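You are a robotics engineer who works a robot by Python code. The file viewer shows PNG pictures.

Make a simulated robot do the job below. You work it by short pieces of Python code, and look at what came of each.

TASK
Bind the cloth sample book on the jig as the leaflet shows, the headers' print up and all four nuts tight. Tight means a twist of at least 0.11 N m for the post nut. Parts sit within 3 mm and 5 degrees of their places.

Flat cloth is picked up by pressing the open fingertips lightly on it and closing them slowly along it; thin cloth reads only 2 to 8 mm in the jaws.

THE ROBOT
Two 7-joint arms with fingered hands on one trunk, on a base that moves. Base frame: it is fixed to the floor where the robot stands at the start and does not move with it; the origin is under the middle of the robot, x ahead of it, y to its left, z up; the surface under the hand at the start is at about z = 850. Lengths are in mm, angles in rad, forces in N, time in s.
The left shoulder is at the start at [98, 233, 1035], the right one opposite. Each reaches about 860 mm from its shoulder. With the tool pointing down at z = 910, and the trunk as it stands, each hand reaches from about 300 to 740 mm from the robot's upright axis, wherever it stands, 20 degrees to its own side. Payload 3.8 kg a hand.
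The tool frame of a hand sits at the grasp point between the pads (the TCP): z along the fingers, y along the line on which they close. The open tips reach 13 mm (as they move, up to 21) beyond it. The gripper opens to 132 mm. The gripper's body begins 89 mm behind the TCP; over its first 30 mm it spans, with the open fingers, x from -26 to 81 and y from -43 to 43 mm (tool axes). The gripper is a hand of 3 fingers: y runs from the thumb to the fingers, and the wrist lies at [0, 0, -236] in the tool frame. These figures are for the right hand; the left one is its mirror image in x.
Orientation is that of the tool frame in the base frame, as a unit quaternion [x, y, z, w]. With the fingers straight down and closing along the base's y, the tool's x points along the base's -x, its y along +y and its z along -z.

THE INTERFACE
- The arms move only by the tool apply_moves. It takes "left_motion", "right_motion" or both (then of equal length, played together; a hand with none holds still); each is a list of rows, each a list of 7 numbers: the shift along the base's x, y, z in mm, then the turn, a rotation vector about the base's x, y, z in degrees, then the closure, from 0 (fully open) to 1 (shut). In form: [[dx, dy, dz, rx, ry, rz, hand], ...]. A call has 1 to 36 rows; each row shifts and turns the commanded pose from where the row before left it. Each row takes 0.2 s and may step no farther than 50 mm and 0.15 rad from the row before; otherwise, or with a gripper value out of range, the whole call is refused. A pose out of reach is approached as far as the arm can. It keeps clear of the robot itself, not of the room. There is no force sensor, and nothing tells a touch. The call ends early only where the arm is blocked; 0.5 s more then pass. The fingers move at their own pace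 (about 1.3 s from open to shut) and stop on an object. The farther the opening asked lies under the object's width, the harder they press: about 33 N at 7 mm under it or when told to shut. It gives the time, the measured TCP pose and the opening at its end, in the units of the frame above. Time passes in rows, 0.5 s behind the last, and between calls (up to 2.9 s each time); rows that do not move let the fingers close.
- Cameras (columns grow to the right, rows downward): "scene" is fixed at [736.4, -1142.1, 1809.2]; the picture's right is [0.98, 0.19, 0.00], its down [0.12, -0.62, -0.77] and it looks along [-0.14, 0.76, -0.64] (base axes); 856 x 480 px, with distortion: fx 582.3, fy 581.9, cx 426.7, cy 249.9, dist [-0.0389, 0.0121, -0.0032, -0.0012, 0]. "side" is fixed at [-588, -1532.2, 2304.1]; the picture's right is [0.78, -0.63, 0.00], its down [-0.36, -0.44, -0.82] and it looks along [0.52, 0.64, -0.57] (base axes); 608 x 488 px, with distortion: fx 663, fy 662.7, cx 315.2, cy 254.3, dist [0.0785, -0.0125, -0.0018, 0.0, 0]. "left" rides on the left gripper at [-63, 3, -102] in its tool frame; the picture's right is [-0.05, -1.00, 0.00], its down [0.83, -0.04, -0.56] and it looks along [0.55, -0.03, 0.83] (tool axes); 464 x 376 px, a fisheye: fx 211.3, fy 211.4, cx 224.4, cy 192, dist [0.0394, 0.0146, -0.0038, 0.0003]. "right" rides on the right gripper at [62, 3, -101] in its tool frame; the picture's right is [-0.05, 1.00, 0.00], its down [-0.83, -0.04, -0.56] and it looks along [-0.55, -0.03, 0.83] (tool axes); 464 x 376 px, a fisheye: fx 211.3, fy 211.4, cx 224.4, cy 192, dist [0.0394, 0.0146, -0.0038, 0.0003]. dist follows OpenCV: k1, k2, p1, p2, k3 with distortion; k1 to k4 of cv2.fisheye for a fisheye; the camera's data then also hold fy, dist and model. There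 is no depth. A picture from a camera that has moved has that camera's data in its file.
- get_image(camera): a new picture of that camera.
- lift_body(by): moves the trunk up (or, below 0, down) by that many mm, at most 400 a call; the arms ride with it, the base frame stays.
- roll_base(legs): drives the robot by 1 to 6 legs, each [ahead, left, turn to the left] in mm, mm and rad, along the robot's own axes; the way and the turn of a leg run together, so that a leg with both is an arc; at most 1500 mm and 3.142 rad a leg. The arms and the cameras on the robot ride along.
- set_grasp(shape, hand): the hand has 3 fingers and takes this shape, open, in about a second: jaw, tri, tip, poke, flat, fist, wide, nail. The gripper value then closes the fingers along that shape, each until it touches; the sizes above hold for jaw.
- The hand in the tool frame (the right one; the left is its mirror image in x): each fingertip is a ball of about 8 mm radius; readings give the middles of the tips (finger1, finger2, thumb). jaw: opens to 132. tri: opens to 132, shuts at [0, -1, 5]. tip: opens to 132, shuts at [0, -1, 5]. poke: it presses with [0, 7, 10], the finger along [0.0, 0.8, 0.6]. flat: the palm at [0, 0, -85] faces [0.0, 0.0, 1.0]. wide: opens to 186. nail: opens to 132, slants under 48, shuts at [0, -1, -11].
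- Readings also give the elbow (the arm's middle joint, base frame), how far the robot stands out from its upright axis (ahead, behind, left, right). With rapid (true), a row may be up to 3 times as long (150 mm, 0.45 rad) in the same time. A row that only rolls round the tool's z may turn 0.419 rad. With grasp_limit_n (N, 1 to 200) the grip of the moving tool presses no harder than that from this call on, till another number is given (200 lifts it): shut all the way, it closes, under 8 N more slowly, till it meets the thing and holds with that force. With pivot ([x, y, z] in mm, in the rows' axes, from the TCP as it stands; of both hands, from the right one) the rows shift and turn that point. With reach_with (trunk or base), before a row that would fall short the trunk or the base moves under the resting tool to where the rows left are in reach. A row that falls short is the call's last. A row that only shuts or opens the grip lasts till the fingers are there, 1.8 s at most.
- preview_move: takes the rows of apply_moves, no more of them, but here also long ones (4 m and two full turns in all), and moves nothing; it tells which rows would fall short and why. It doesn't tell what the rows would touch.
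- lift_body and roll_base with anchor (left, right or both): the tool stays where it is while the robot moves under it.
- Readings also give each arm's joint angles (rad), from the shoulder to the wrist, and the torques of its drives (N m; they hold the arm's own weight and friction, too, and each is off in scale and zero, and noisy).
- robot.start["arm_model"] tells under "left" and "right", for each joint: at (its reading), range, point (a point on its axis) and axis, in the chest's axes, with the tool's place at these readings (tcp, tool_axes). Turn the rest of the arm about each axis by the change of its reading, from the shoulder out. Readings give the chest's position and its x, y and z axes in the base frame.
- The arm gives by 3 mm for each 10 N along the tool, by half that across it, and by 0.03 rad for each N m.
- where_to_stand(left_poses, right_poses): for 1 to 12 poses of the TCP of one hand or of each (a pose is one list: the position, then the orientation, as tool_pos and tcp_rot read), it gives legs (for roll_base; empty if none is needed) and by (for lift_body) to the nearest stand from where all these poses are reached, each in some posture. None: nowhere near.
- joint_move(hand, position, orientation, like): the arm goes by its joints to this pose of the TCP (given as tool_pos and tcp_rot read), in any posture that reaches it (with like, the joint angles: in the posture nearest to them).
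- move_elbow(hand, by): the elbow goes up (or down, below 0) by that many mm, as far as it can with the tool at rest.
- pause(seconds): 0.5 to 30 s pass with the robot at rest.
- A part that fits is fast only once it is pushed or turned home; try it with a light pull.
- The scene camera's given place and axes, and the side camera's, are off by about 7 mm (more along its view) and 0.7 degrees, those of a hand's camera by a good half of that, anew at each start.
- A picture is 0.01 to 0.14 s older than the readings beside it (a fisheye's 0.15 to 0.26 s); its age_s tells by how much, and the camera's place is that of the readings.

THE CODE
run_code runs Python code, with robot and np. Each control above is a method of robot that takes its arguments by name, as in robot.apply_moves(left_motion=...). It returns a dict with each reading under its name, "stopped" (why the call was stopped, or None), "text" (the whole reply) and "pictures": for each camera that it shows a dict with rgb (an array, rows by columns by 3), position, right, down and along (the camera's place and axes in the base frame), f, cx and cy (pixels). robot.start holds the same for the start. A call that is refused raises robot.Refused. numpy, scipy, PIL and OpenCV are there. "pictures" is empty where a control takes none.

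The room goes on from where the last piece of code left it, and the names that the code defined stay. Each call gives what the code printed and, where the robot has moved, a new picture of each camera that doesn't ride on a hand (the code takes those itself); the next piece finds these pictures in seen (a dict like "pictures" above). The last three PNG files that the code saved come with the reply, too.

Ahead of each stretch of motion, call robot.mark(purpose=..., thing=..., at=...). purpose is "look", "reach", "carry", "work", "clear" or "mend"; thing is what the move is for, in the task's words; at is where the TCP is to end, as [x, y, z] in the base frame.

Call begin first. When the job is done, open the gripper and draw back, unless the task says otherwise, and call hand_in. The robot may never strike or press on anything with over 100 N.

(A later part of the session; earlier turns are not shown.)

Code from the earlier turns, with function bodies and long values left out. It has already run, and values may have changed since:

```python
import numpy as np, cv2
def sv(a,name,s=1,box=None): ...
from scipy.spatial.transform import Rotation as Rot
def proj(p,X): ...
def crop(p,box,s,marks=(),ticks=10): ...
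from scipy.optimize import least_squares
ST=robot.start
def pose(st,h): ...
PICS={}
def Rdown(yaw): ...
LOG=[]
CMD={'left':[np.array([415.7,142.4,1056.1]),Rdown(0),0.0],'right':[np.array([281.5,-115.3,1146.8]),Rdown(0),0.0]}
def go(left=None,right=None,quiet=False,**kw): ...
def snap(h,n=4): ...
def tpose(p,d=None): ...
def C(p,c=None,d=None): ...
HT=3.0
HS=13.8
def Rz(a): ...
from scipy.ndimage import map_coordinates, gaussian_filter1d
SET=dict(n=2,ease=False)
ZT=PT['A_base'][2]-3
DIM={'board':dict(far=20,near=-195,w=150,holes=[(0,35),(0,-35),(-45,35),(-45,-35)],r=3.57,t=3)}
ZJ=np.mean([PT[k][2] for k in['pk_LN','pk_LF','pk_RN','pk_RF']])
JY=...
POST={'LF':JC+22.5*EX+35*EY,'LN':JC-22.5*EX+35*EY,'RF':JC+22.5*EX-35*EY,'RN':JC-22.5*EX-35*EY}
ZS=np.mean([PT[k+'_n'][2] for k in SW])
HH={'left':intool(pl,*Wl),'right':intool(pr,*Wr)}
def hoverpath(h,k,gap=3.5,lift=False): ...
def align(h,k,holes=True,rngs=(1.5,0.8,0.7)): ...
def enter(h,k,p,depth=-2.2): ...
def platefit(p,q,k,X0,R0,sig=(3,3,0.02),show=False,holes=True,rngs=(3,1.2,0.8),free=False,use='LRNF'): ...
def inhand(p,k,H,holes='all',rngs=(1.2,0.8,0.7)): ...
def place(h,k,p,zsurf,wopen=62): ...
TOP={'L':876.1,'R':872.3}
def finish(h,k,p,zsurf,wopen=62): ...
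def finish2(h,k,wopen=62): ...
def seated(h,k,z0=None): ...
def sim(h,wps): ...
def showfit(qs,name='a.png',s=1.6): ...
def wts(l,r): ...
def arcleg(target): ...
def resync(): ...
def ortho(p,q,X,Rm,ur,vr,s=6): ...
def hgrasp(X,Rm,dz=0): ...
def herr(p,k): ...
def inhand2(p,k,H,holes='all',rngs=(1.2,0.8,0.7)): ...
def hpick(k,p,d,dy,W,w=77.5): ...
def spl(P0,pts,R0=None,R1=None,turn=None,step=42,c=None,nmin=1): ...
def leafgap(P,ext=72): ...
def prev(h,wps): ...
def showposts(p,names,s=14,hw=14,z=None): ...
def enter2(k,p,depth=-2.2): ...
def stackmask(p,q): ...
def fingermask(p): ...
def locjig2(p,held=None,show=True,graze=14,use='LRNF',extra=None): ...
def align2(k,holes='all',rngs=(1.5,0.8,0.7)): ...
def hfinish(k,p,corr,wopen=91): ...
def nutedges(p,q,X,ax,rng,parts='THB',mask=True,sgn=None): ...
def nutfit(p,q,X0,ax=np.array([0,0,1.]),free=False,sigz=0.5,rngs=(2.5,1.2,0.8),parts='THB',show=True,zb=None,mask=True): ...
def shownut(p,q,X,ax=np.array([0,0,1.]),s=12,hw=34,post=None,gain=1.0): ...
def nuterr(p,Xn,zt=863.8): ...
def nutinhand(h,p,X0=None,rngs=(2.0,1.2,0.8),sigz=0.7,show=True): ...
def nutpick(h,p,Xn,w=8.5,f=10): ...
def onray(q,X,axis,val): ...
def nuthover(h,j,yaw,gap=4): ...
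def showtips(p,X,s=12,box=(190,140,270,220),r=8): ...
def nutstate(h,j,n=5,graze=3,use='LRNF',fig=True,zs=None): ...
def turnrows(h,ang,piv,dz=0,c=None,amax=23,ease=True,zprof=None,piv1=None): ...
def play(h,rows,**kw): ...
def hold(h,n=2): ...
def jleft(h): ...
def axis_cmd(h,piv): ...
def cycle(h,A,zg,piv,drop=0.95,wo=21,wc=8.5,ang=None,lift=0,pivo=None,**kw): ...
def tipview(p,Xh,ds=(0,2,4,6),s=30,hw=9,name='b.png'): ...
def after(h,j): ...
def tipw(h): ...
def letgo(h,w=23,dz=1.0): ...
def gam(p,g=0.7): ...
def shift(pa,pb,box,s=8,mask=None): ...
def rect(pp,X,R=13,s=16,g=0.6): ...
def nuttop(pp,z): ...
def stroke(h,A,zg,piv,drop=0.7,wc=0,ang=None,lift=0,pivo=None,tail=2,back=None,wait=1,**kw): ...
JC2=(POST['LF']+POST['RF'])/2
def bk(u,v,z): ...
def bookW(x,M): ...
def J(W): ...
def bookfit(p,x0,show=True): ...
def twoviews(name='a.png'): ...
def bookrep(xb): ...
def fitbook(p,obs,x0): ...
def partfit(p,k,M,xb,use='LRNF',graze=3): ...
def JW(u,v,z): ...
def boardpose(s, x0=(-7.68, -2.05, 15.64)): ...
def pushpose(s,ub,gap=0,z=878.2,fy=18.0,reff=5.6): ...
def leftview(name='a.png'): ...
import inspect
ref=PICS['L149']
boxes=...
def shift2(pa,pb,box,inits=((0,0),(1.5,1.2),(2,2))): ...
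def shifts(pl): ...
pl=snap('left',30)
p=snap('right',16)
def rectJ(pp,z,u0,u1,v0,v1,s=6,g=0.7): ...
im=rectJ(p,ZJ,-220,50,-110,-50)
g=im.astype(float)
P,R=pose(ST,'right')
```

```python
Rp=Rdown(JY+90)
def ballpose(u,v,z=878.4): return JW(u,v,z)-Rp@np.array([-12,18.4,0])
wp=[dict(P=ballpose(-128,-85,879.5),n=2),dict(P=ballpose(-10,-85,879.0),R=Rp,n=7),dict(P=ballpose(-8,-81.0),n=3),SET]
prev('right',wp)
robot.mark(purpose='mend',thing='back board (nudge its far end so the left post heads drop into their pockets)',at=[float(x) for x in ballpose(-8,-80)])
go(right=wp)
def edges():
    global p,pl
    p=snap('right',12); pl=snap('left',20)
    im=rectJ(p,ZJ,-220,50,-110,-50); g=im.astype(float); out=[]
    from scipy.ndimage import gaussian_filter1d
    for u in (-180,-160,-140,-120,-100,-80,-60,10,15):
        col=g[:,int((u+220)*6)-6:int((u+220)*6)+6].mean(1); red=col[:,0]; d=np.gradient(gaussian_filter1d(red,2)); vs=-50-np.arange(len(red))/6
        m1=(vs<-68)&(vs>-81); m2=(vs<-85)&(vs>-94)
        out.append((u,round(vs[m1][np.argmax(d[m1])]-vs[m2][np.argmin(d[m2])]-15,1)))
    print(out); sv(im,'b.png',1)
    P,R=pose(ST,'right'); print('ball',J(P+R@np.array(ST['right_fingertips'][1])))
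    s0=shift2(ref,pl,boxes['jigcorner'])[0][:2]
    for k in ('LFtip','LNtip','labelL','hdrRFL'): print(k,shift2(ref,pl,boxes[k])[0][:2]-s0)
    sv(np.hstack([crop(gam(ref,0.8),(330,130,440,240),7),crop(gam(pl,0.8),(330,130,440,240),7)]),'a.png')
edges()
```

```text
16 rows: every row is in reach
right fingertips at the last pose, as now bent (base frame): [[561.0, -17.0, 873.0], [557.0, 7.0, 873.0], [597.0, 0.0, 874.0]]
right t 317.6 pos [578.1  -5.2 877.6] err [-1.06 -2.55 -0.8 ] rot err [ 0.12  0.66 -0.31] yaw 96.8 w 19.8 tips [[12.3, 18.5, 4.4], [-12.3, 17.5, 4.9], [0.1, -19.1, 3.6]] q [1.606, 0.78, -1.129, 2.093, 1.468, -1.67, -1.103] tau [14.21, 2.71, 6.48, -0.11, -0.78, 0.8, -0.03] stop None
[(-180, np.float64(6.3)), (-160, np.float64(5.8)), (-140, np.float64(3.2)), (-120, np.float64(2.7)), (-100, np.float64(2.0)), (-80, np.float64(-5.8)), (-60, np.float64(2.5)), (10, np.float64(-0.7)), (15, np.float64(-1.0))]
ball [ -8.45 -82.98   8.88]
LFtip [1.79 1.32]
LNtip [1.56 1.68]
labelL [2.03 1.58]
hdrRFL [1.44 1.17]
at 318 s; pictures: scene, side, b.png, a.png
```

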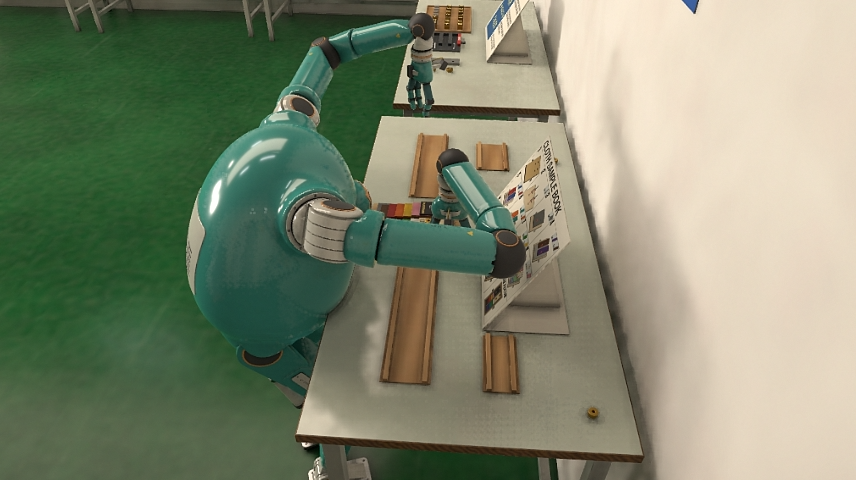

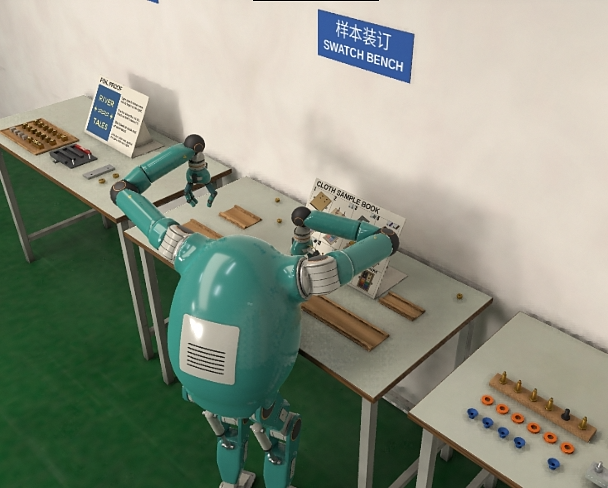

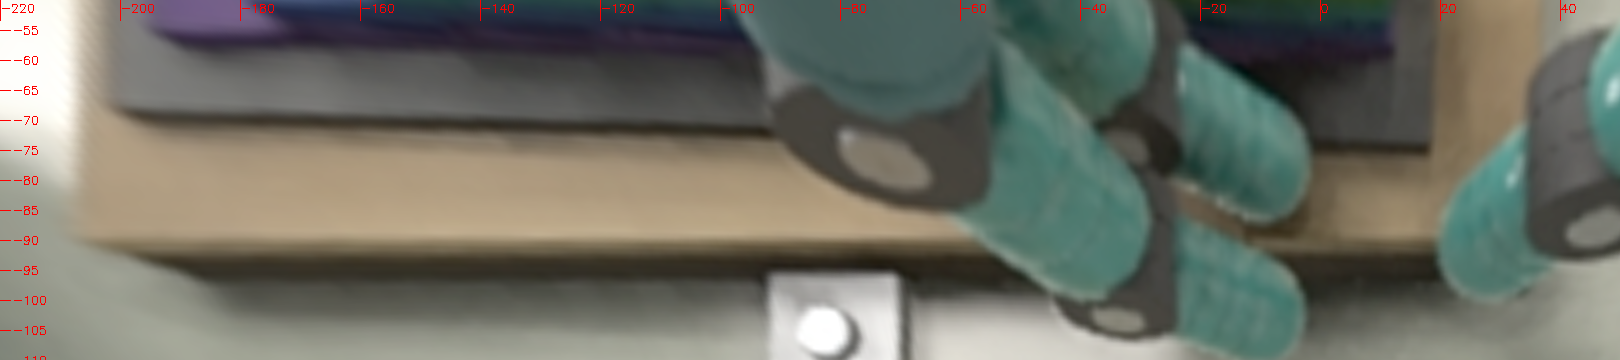

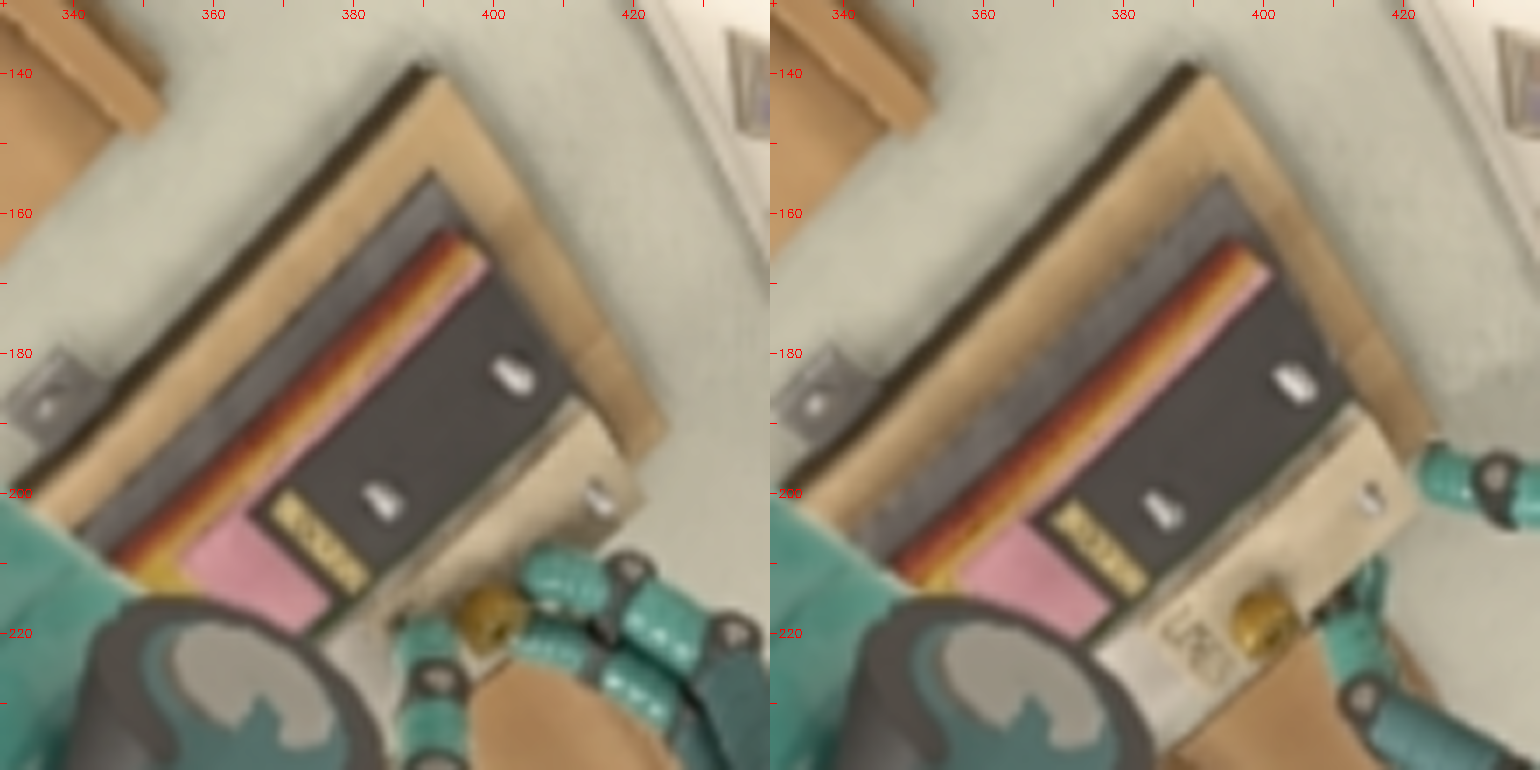

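```python
go(right=[dict(P=ballpose(-8,-79.0,878.8),n=3),SET]); edges()
```

```text
right t 318.9 pos [578.   -4.9 877.6] err [-0.91 -4.23 -1.2 ] rot err [-0.28  0.55 -0.63] yaw 96.5 w 21.1 tips [[12.3, 18.5, 4.4], [-12.3, 17.5, 4.9], [0.1, -19.1, 3.6]] q [1.607, 0.775, -1.131, 2.086, 1.47, -1.674, -1.1] tau [15.82, 1.14, 7.88, -0.86, -1.95, 2.2, -0.1] stop None
[(-180, np.float64(4.2)), (-160, np.float64(5.7)), (-140, np.float64(3.2)), (-120, np.float64(2.8)), (-100, np.float64(2.0)), (-80, np.float64(-5.2)), (-60, np.float64(5.7)), (10, np.float64(-1.2)), (15, np.float64(-0.8))]
ball [ -8.44 -82.61   8.77]
LFtip [1.65 1.14]
LNtip [1.62 1.63]
labelL [2.   1.55]
hdrRFL [1.4  1.17]
at 319 s; pictures: scene, side, b.png, a.png
```

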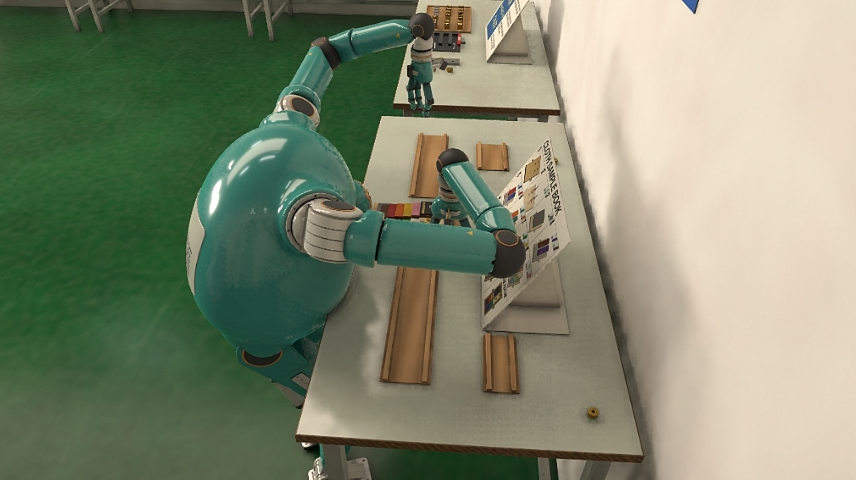

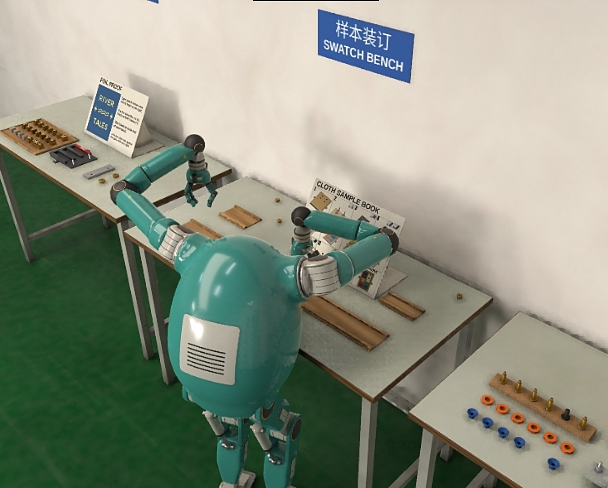

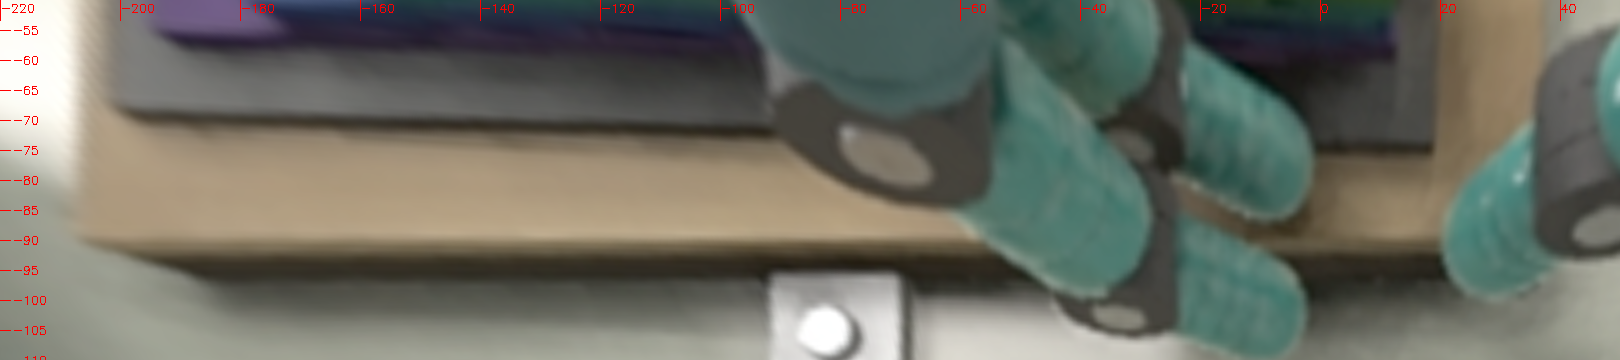

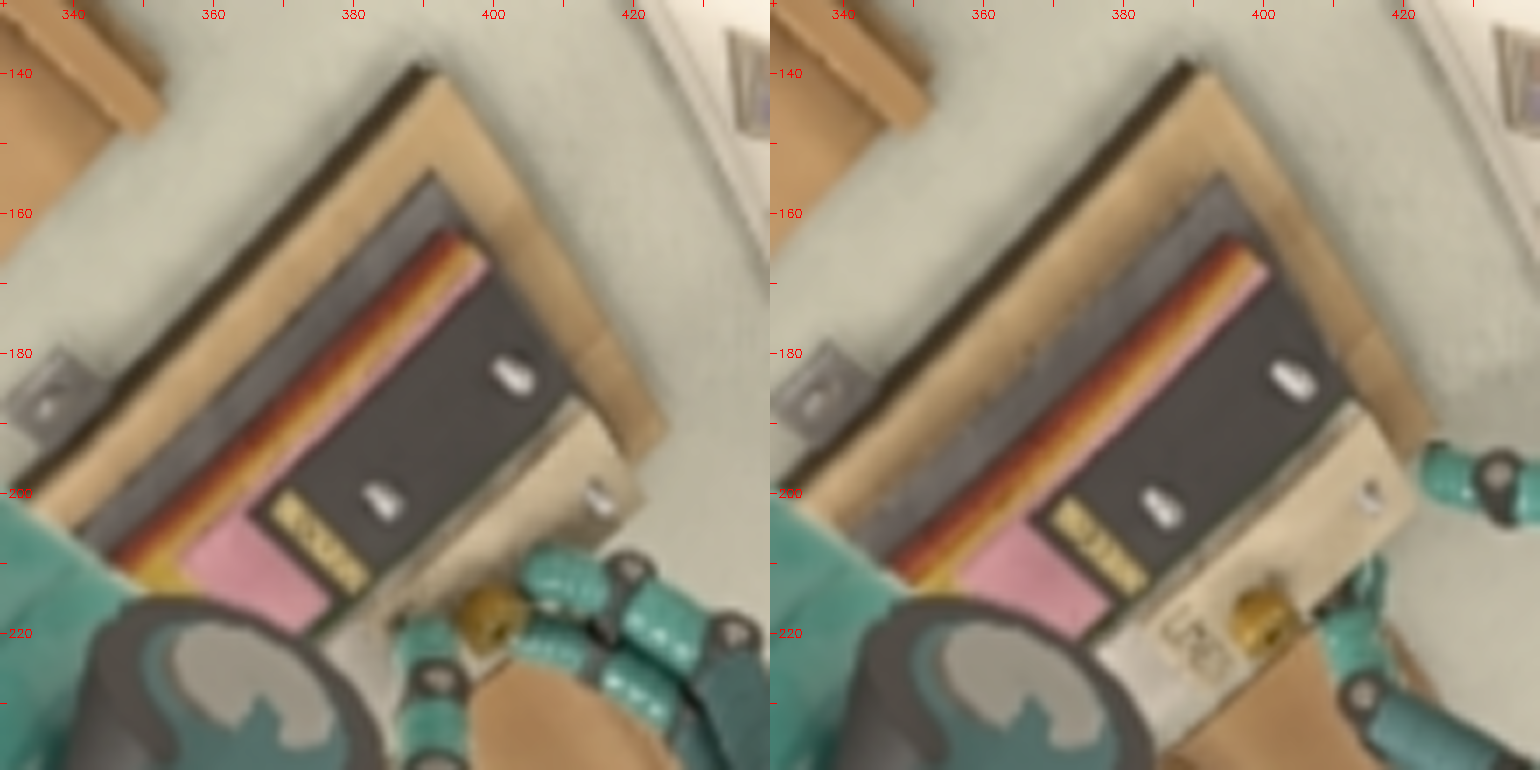

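```python
print([(k,np.round(v['position']).tolist()) for k,v in PICS.items() if 'position' in v][:70])
print(HS,HT,HH, ZT, ZS)
```

```text
[('S0', [736.0, -1142.0, 1809.0]), ('D0', [-588.0, -1532.0, 2304.0]), ('L0', [479.0, 144.0, 1157.0]), ('R0', [220.0, -112.0, 1248.0]), ('L1', [386.0, 285.0, 1033.0]), ('L2', [386.0, 285.0, 1033.0]), ('L3', [386.0, 284.0, 1019.0]), ('R4', [514.0, -90.0, 1111.0]), ('R5', [584.0, -63.0, 1036.0]), ('L6', [376.0, 289.0, 987.0]), ('L7', [376.0, 289.0, 987.0]), ('L8', [387.0, 282.0, 1016.0]), ('L9', [553.0, 139.0, 1011.0]), ('L10', [556.0, 137.0, 1006.0]), ('L11', [556.0, 137.0, 1006.0]), ('L12', [554.0, 139.0, 1004.0]), ('L13', [554.0, 139.0, 1004.0]), ('L14', [553.0, 139.0, 1001.0]), ('L15', [556.0, 139.0, 999.0]), ('L16', [554.0, 139.0, 1038.0]), ('L17', [585.0, 445.0, 1029.0]), ('R18', [592.0, -65.0, 986.0]), ('L19', [584.0, 445.0, 988.0]), ('R20', [588.0, -65.0, 986.0]), ('L21', [583.0, 444.0, 988.0]), ('R22', [588.0, -65.0, 986.0]), ('L23', [607.0, 227.0, 1026.0]), ('R24', [580.0, -64.0, 1026.0]), ('L25', [602.0, 121.0, 1008.0]), ('L26', [602.0, 118.0, 1003.0]), ('R27', [507.0, 52.0, 1006.0]), ('L28', [628.0, 525.0, 1053.0]), ('R29', [507.0, 51.0, 1001.0]), ('R30', [507.0, 53.0, 998.0]), ('R31', [508.0, -438.0, 1026.0]), ('R32', [511.0, -439.0, 987.0]), ('R33', [510.0, -438.0, 987.0]), ('R34', [511.0, -438.0, 987.0]), ('R35', [465.0, -20.0, 1026.0]), ('R36', [462.0, 46.0, 1004.0]), ('R37', [462.0, 47.0, 998.0]), ('R38', [457.0, 42.0, 1053.0]), ('L39', [627.0, 566.0, 986.0]), ('R40', [603.0, -318.0, 1012.0]), ('L41', [627.0, 564.0, 968.0]), ('L42', [618.0, 558.0, 1001.0]), ('L43', [543.0, 92.0, 1011.0]), ('L44', [545.0, 90.0, 1006.0]), ('L45', [546.0, 91.0, 997.0]), ('L46', [546.0, 89.0, 976.0]), ('L47', [542.0, 109.0, 1033.0]), ('L48',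 [521.0, 344.0, 990.0]), ('R49', [606.0, -320.0, 986.0]), ('L50', [519.0, 341.0, 972.0]), ('R51', [606.0, -318.0, 970.0]), ('L52', [522.0, 343.0, 1000.0]), ('R53', [606.0, -319.0, 999.0]), ('L54', [534.0, 124.0, 1012.0]), ('L55', [537.0, 122.0, 1008.0]), ('L56', [536.0, 122.0, 983.0]), ('L57', [536.0, 122.0, 984.0]), ('R58', [547.0, 48.0, 1013.0]), ('R59', [548.0, 48.0, 1004.0]), ('R60', [548.0, 49.0, 984.0]), ('R61', [548.0, 49.0, 984.0]), ('L62', [497.0, 493.0, 990.0]), ('R63', [581.0, -168.0, 989.0]), ('L64', [499.0, 494.0, 970.0]), ('R65', [583.0, -168.0, 970.0]), ('L66', [544.0, 124.0, 1014.0])]
13.8 3.0 {'left': (array([-40.28,  -0.33,   1.9 ]), array([[-1.  , -0.  ,  0.01],
       [-0.  ,  1.  , -0.  ],
       [-0.01, -0.  , -1.  ]])), 'right': (array([ -0.35, -33.17,   3.11]), array([[-0.01, -1.  ,  0.  ],
       [-1.  ,  0.01, -0.  ],
       [ 0.  , -0.01, -1.  ]]))} 850.9460464004911 866.1036852416471
at 319 s; pictures: none, as the robot has not moved
```

```python
ims=[cv2.resize(gam(PICS[k],0.8)['rgb'],None,fx=1.7,fy=1.7,interpolation=cv2.INTER_CUBIC) for k in ('L6','L9','R27','R38')]
sv(np.vstack([np.hstack(ims[:2]),np.hstack(ims[2:])]),'a.png',1)
print([(k,np.round(v['position']).tolist()) for k,v in PICS.items() if 'position' in v][70:])
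```

```text
[('L67', [543.0, 124.0, 1006.0]), ('L68', [545.0, 125.0, 989.0]), ('L69', [545.0, 125.0, 989.0]), ('R70', [553.0, 49.0, 1011.0]), ('R71', [552.0, 49.0, 1009.0]), ('R72', [551.0, 49.0, 992.0]), ('R73', [551.0, 49.0, 992.0]), ('L74', [486.0, 569.0, 990.0]), ('R75', [607.0, -397.0, 989.0]), ('L76', [487.0, 569.0, 972.0]), ('R77', [607.0, -396.0, 971.0]), ('L78', [561.0, 58.0, 1013.0]), ('L79', [561.0, 56.0, 1008.0]), ('L80', [561.0, 57.0, 993.0]), ('L81', [561.0, 57.0, 993.0]), ('R82', [554.0, 120.0, 1013.0]), ('L83', [524.0, 267.0, 991.0]), ('R84', [554.0, 121.0, 1005.0]), ('R85', [556.0, 119.0, 993.0]), ('R86', [556.0, 119.0, 993.0]), ('L87', [524.0, 267.0, 991.0]), ('R88', [571.0, -92.0, 987.0]), ('L89', [525.0, 267.0, 972.0]), ('R90', [570.0, -92.0, 971.0]), ('R91', [564.0, 123.0, 1015.0]), ('R92', [565.0, 121.0, 1007.0]), ('R93', [564.0, 122.0, 995.0]), ('R94', [566.0, 121.0, 993.0]), ('R95', [566.0, 121.0, 993.0]), ('L96', [525.0, 267.0, 1002.0]), ('R97', [562.0, 123.0, 993.0]), ('L98', [572.0, 58.0, 1016.0]), ('L99', [572.0, 58.0, 1007.0]), ('L100', [570.0, 59.0, 1000.0]), ('L101', [570.0, 59.0, 1000.0]), ('L102', [504.0, 419.0, 991.0]), ('R103', [590.0, -243.0, 987.0]), ('L104', [505.0, 419.0, 971.0]), ('R105', [589.0, -246.0, 970.0]), ('R106', [577.0, 122.0, 1012.0]), ('R107', [576.0, 121.0, 1007.0]), ('R108', [576.0, 124.0, 997.0]), ('R109', [577.0, 124.0, 998.0]), ('L110', [583.0, 60.0, 1014.0]), ('L111', [584.0, 60.0, 1008.0]), ('L112', [583.0, 60.0, 1002.0]), ('L113', [583.0, 60.0, 1002.0]), ('R114', [674.0, -414.0, 1136.0]), ('R115', [742.0, -360.0, 987.0]), ('R116', [742.0, -359.0, 971.0]), ('R117', [527.0, 56.0, 1014.0]), ('R118', [528.0, 56.0, 1006.0]), ('R119', [527.0, 56.0, 1002.0]), ('R120', [527.0, 56.0, 1002.0]), ('R121', [751.0, -441.0, 988.0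]), ('R122', [754.0, -441.0, 970.0]), ('R123', [534.0, -16.0, 1010.0]), ('R124', [534.0, -14.0, 1006.0]), ('R125', [534.0, -14.0, 1002.0]), ('R126', [534.0, -14.0, 1002.0]), ('R127', [752.0, -570.0, 986.0]), ('R128', [748.0, -570.0, 966.0]), ('R129', [748.0, -569.0, 964.0]), ('R130', [579.0, 62.0, 1017.0]), ('R131', [580.0, 61.0, 1010.0]), ('R132', [581.0, 60.0, 1010.0]), ('R133', [552.0, 100.0, 1008.0]), ('R134', [573.0, 78.0, 1011.0]), ('R135', [573.0, 77.0, 1009.0]), ('R136', [551.0, 102.0, 1008.0]), ('R137', [551.0, 102.0, 1008.0]), ('R138', [550.0, 102.0, 1010.0]), ('R139', [551.0, 103.0, 1009.0]), ('R140', [548.0, 103.0, 1008.0]), ('R141', [548.0, 103.0, 1008.0]), ('R142', [550.0, 103.0, 1007.0]), ('L143', [474.0, 446.0, 1142.0]), ('R144', [551.0, 102.0, 1005.0]), ('R145', [551.0, 102.0, 1007.0]), ('R146', [551.0, 103.0, 1005.0]), ('R147', [551.0, 101.0, 1006.0]), ('R148', [551.0, 101.0, 1006.0]), ('L149', [474.0, 446.0, 1142.0]), ('R150', [551.0, 101.0, 1006.0]), ('R151', [551.0, 101.0, 1008.0]), ('R152', [546.0, 102.0, 1009.0]), ('R153', [541.0, 107.0, 1025.0]), ('L154', [469.0, 449.0, 1141.0]), ('R155', [541.0, 107.0, 1025.0]), ('R156', [539.0, 108.0, 1019.0]), ('L157', [473.0, 446.0, 1142.0]), ('R158', [536.0, 111.0, 1020.0]), ('L159', [472.0, 444.0, 1142.0]), ('R160', [539.0, 109.0, 1059.0]), ('L161', [472.0, 446.0, 1142.0]), ('R162', [501.0, -113.0, 982.0]), ('L163', [472.0, 446.0, 1142.0]), ('R164', [463.0, -84.0, 980.0]), ('L165', [472.0, 446.0, 1142.0]), ('R166', [463.0, -84.0, 980.0]), ('L167', [472.0, 446.0, 1142.0]), ('R168', [458.0, -80.0, 980.0]), ('Lnow', [472.0, 446.0, 1142.0]), ('Rnow', [458.0, -80.0, 980.0]), ('L169', [472.0, 446.0, 1142.0]), ('R170', [456.0, -78.0, 978.0]), ('L171', [472.0, 446.0, 1142.0]), ('R172', [456.0, -78.0, 978.0]), ('R173',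 [583.0, -66.0, 978.0]), ('L174', [473.0, 446.0, 1142.0]), ('R175', [583.0, -66.0, 979.0]), ('L176', [472.0, 444.0, 1143.0])]
at 319 s; pictures: a.png
```

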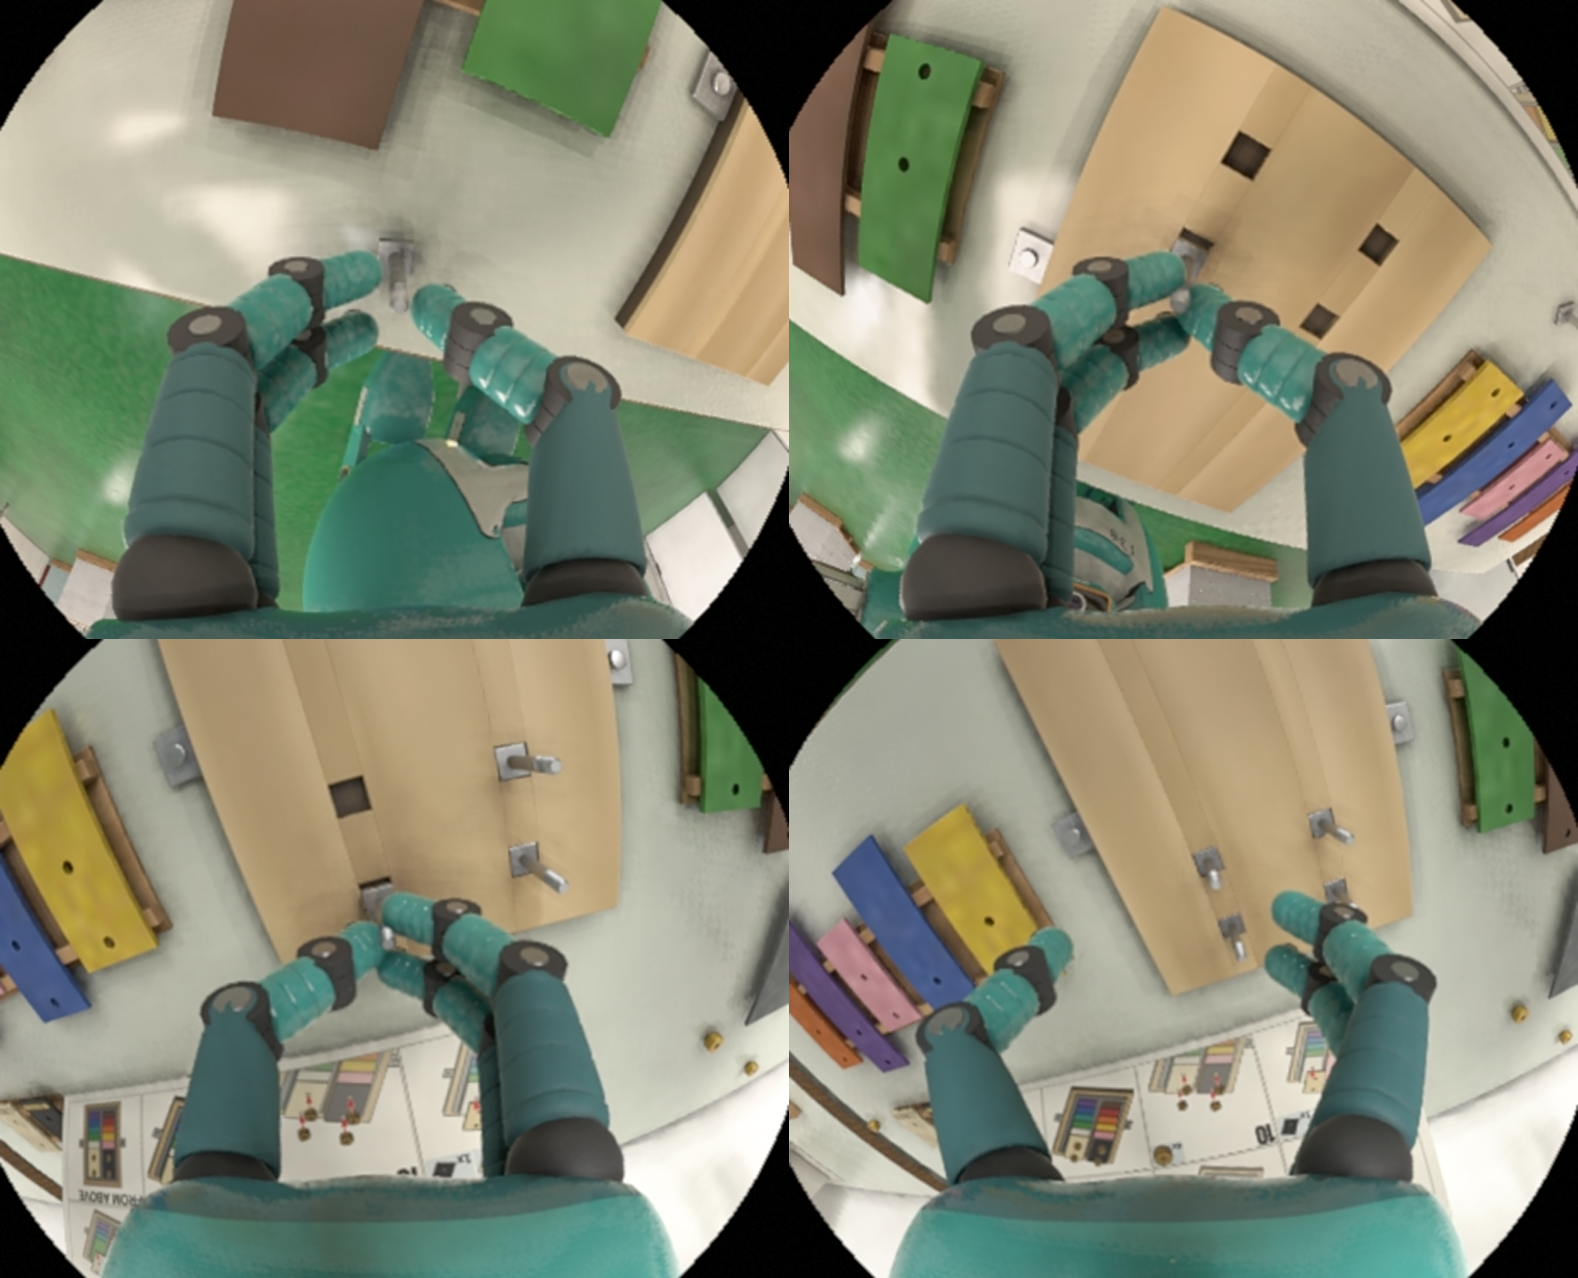

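```python
for L in LOG:
    if 'clock' in L and 215<L['clock']<304 and 'right_tool_pos' in L:
        t=np.array(L['right_fingertips']); Rm=Rot.from_quat(L['right_tcp_rot']).as_matrix()
        print(L['clock'],L['right_tool_pos'],'j7 %.2f'%L['right_joint angles'][6],'w',L['right_grip_width'],'tips',t.tolist(),'tau',L['right_joint torques'][3:],L.get('stopped'))
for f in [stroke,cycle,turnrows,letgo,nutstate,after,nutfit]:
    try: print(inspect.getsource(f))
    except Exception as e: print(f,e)
```

```text
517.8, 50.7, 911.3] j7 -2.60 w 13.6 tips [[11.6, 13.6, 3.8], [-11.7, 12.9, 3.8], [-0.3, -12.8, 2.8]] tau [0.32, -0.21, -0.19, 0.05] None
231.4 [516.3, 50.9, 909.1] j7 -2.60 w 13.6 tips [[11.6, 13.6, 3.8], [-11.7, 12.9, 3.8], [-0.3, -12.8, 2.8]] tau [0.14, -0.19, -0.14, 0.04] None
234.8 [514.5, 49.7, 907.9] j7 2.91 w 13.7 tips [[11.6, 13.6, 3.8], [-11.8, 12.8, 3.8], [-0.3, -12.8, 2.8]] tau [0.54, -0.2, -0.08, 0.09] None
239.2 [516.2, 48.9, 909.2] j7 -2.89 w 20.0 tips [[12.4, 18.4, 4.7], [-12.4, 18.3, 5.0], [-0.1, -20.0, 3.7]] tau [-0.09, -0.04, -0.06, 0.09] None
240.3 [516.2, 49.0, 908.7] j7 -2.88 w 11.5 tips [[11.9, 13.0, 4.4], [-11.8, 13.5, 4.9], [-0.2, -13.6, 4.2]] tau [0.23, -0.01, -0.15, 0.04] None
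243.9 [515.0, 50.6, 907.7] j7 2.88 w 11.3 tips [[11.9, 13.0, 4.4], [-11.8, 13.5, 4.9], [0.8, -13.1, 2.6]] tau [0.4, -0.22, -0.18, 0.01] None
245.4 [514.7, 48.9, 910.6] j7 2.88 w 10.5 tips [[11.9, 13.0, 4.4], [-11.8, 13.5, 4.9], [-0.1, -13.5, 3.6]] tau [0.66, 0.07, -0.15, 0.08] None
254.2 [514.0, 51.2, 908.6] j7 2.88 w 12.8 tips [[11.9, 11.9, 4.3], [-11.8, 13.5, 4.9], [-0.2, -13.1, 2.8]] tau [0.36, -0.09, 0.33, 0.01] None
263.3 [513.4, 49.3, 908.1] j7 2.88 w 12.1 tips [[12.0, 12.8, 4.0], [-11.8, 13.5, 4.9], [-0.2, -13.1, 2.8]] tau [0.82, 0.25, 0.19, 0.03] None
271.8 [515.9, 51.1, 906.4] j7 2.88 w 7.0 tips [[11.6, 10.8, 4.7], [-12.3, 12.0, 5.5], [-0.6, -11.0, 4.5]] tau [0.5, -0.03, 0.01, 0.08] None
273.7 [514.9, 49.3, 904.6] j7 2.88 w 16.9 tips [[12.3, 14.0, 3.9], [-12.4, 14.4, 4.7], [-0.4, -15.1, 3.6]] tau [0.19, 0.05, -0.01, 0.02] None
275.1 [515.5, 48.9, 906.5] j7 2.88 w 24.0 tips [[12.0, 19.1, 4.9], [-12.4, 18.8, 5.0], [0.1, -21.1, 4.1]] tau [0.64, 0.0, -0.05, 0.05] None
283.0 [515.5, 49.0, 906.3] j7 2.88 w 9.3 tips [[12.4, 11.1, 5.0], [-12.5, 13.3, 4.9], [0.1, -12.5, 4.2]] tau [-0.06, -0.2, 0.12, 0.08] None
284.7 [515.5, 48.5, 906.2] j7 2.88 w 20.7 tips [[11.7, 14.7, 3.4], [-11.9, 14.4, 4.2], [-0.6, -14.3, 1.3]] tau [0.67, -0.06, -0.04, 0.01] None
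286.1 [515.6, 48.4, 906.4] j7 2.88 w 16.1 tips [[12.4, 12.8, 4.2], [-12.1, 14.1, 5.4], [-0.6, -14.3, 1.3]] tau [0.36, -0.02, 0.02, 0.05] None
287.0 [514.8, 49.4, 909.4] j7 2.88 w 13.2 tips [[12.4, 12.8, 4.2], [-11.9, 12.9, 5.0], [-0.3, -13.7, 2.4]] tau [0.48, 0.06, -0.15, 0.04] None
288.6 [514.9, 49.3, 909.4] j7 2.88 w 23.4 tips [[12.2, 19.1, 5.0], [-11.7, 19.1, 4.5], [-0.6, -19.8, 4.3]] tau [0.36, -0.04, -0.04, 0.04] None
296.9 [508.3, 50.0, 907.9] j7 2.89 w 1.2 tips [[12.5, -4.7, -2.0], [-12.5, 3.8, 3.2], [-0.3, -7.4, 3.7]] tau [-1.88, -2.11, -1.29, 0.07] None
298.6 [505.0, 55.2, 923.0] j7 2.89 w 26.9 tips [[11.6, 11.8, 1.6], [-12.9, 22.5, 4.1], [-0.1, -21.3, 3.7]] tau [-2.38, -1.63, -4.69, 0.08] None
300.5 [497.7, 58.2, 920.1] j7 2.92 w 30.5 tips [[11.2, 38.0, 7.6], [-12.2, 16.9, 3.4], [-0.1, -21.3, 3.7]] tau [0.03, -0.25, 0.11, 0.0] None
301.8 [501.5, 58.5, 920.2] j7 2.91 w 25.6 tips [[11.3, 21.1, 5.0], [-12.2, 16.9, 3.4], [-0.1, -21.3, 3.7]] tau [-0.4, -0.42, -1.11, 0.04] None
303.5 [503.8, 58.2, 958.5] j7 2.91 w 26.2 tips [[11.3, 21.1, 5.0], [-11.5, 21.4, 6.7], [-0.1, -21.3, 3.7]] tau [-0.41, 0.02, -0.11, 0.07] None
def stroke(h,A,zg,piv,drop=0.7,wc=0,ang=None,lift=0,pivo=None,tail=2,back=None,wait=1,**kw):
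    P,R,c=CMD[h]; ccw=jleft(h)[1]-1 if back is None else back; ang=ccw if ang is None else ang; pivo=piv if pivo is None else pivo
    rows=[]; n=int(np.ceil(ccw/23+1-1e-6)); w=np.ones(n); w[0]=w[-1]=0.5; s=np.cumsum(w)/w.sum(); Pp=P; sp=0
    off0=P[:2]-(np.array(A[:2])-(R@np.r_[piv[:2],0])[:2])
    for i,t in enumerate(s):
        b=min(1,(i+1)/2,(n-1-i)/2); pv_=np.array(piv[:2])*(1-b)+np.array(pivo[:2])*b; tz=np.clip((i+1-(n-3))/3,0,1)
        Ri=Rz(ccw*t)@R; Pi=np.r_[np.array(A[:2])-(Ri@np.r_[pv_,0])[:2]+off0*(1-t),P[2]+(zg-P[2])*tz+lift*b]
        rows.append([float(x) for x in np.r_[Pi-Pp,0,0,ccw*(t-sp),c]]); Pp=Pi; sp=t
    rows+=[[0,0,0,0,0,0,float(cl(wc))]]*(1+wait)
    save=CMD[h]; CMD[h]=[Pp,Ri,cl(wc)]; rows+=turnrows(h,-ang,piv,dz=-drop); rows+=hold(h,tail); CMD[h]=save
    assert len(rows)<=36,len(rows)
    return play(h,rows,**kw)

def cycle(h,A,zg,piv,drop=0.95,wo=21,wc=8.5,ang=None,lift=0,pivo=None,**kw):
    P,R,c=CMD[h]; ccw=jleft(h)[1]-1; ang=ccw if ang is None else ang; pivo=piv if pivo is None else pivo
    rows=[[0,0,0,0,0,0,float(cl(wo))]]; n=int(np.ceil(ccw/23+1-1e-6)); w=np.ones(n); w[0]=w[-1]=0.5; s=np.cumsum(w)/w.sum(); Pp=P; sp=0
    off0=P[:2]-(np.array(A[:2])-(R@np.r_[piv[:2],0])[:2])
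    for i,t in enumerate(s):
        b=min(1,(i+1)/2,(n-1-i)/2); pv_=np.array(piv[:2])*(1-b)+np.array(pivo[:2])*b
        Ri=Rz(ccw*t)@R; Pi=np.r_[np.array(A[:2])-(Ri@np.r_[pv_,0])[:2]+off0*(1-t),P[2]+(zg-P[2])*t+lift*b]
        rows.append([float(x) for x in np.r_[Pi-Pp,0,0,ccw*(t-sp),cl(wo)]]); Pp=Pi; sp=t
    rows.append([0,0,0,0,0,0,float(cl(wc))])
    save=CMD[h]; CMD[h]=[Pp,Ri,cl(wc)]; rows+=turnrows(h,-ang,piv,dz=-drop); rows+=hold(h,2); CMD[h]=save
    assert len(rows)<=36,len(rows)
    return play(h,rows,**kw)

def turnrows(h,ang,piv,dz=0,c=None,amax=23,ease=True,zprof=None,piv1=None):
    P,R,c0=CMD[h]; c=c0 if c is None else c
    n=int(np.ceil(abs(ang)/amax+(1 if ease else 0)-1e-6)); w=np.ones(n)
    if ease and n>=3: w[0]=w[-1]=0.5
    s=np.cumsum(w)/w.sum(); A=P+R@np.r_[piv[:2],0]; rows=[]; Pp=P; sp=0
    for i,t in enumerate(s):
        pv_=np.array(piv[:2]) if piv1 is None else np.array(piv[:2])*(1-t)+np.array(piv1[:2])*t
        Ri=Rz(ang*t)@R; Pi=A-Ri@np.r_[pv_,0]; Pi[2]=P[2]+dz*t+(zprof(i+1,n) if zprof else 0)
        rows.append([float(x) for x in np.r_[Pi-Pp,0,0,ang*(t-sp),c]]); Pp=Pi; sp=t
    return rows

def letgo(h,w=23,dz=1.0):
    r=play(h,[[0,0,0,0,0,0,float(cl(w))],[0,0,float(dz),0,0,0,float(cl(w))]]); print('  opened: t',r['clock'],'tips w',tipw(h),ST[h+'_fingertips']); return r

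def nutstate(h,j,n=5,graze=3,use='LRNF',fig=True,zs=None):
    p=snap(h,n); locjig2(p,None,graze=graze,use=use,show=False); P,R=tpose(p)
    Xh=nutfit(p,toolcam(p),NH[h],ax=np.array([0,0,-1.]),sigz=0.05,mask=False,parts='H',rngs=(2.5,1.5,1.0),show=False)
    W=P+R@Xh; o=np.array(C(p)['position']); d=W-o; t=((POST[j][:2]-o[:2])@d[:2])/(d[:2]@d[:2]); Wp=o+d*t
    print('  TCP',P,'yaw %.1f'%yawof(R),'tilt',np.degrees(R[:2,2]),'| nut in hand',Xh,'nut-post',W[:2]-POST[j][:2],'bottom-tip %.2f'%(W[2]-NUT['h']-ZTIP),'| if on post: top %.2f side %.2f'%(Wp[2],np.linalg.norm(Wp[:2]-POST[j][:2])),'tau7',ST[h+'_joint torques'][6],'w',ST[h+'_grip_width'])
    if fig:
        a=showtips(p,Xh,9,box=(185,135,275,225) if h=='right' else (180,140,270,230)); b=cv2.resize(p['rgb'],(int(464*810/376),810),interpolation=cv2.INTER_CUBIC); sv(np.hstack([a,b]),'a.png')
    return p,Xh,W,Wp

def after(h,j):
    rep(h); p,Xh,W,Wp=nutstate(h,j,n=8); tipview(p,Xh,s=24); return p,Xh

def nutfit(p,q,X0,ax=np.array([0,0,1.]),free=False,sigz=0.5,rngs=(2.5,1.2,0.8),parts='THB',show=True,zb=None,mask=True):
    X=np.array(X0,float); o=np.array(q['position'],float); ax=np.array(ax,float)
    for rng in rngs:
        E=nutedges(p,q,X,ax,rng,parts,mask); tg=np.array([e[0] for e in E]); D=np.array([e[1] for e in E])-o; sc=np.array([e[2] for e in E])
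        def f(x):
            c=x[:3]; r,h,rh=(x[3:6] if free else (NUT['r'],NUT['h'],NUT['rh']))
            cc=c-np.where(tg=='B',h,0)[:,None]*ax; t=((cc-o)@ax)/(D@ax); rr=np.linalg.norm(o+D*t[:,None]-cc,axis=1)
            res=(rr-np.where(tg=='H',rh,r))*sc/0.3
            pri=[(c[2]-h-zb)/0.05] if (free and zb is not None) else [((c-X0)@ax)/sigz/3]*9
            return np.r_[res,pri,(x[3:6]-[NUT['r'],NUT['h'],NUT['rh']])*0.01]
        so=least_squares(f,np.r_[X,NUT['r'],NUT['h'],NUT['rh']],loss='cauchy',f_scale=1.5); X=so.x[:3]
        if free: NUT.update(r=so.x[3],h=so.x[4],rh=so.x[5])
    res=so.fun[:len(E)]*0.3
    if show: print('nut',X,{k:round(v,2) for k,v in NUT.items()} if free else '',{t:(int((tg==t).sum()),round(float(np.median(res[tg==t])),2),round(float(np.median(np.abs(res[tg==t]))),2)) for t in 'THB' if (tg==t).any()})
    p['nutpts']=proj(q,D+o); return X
at 319 s; pictures: none, as the robot has not moved
```

```python
def around(k,X,r=26,s=10,g=0.75):
    pp=PICS[k] if isinstance(k,str) else k; u,v=proj(C(pp),X)[0]; u=int(np.clip(u,r,464-r)); v=int(np.clip(v,r,376-r))
    im=crop(gam(pp,g),(u-r,v-r,u+r,v+r),s).copy(); cv2.putText(im,pp['name'],(5,im.shape[0]-8),0,0.7,(255,255,255),2); return im
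Xn=np.r_[POST['RN'][:2],900]
P1_=PICS['R127']; print(tpose(PICS['R128'])[0])
Xt=tpose(PICS['R129'])[0]*[1,1,0]+[0,0,856]
row1=[around('R127',Xt),around('R128',Xt),around('R129',Xt)]
row2=[around('R145',Xn),around('R150',Xn),around('R151',Xn)]
row3=[around('R160',np.r_[505,55,905]),around('R162',np.r_[520,35,905]),around('R173',Xn)]
sv(np.vstack([np.hstack(r) for r in (row1,row2,row3)]),'a.png',1)
```

```text
[ 751.77 -507.51  865.07]
at 319 s; pictures: a.png
```

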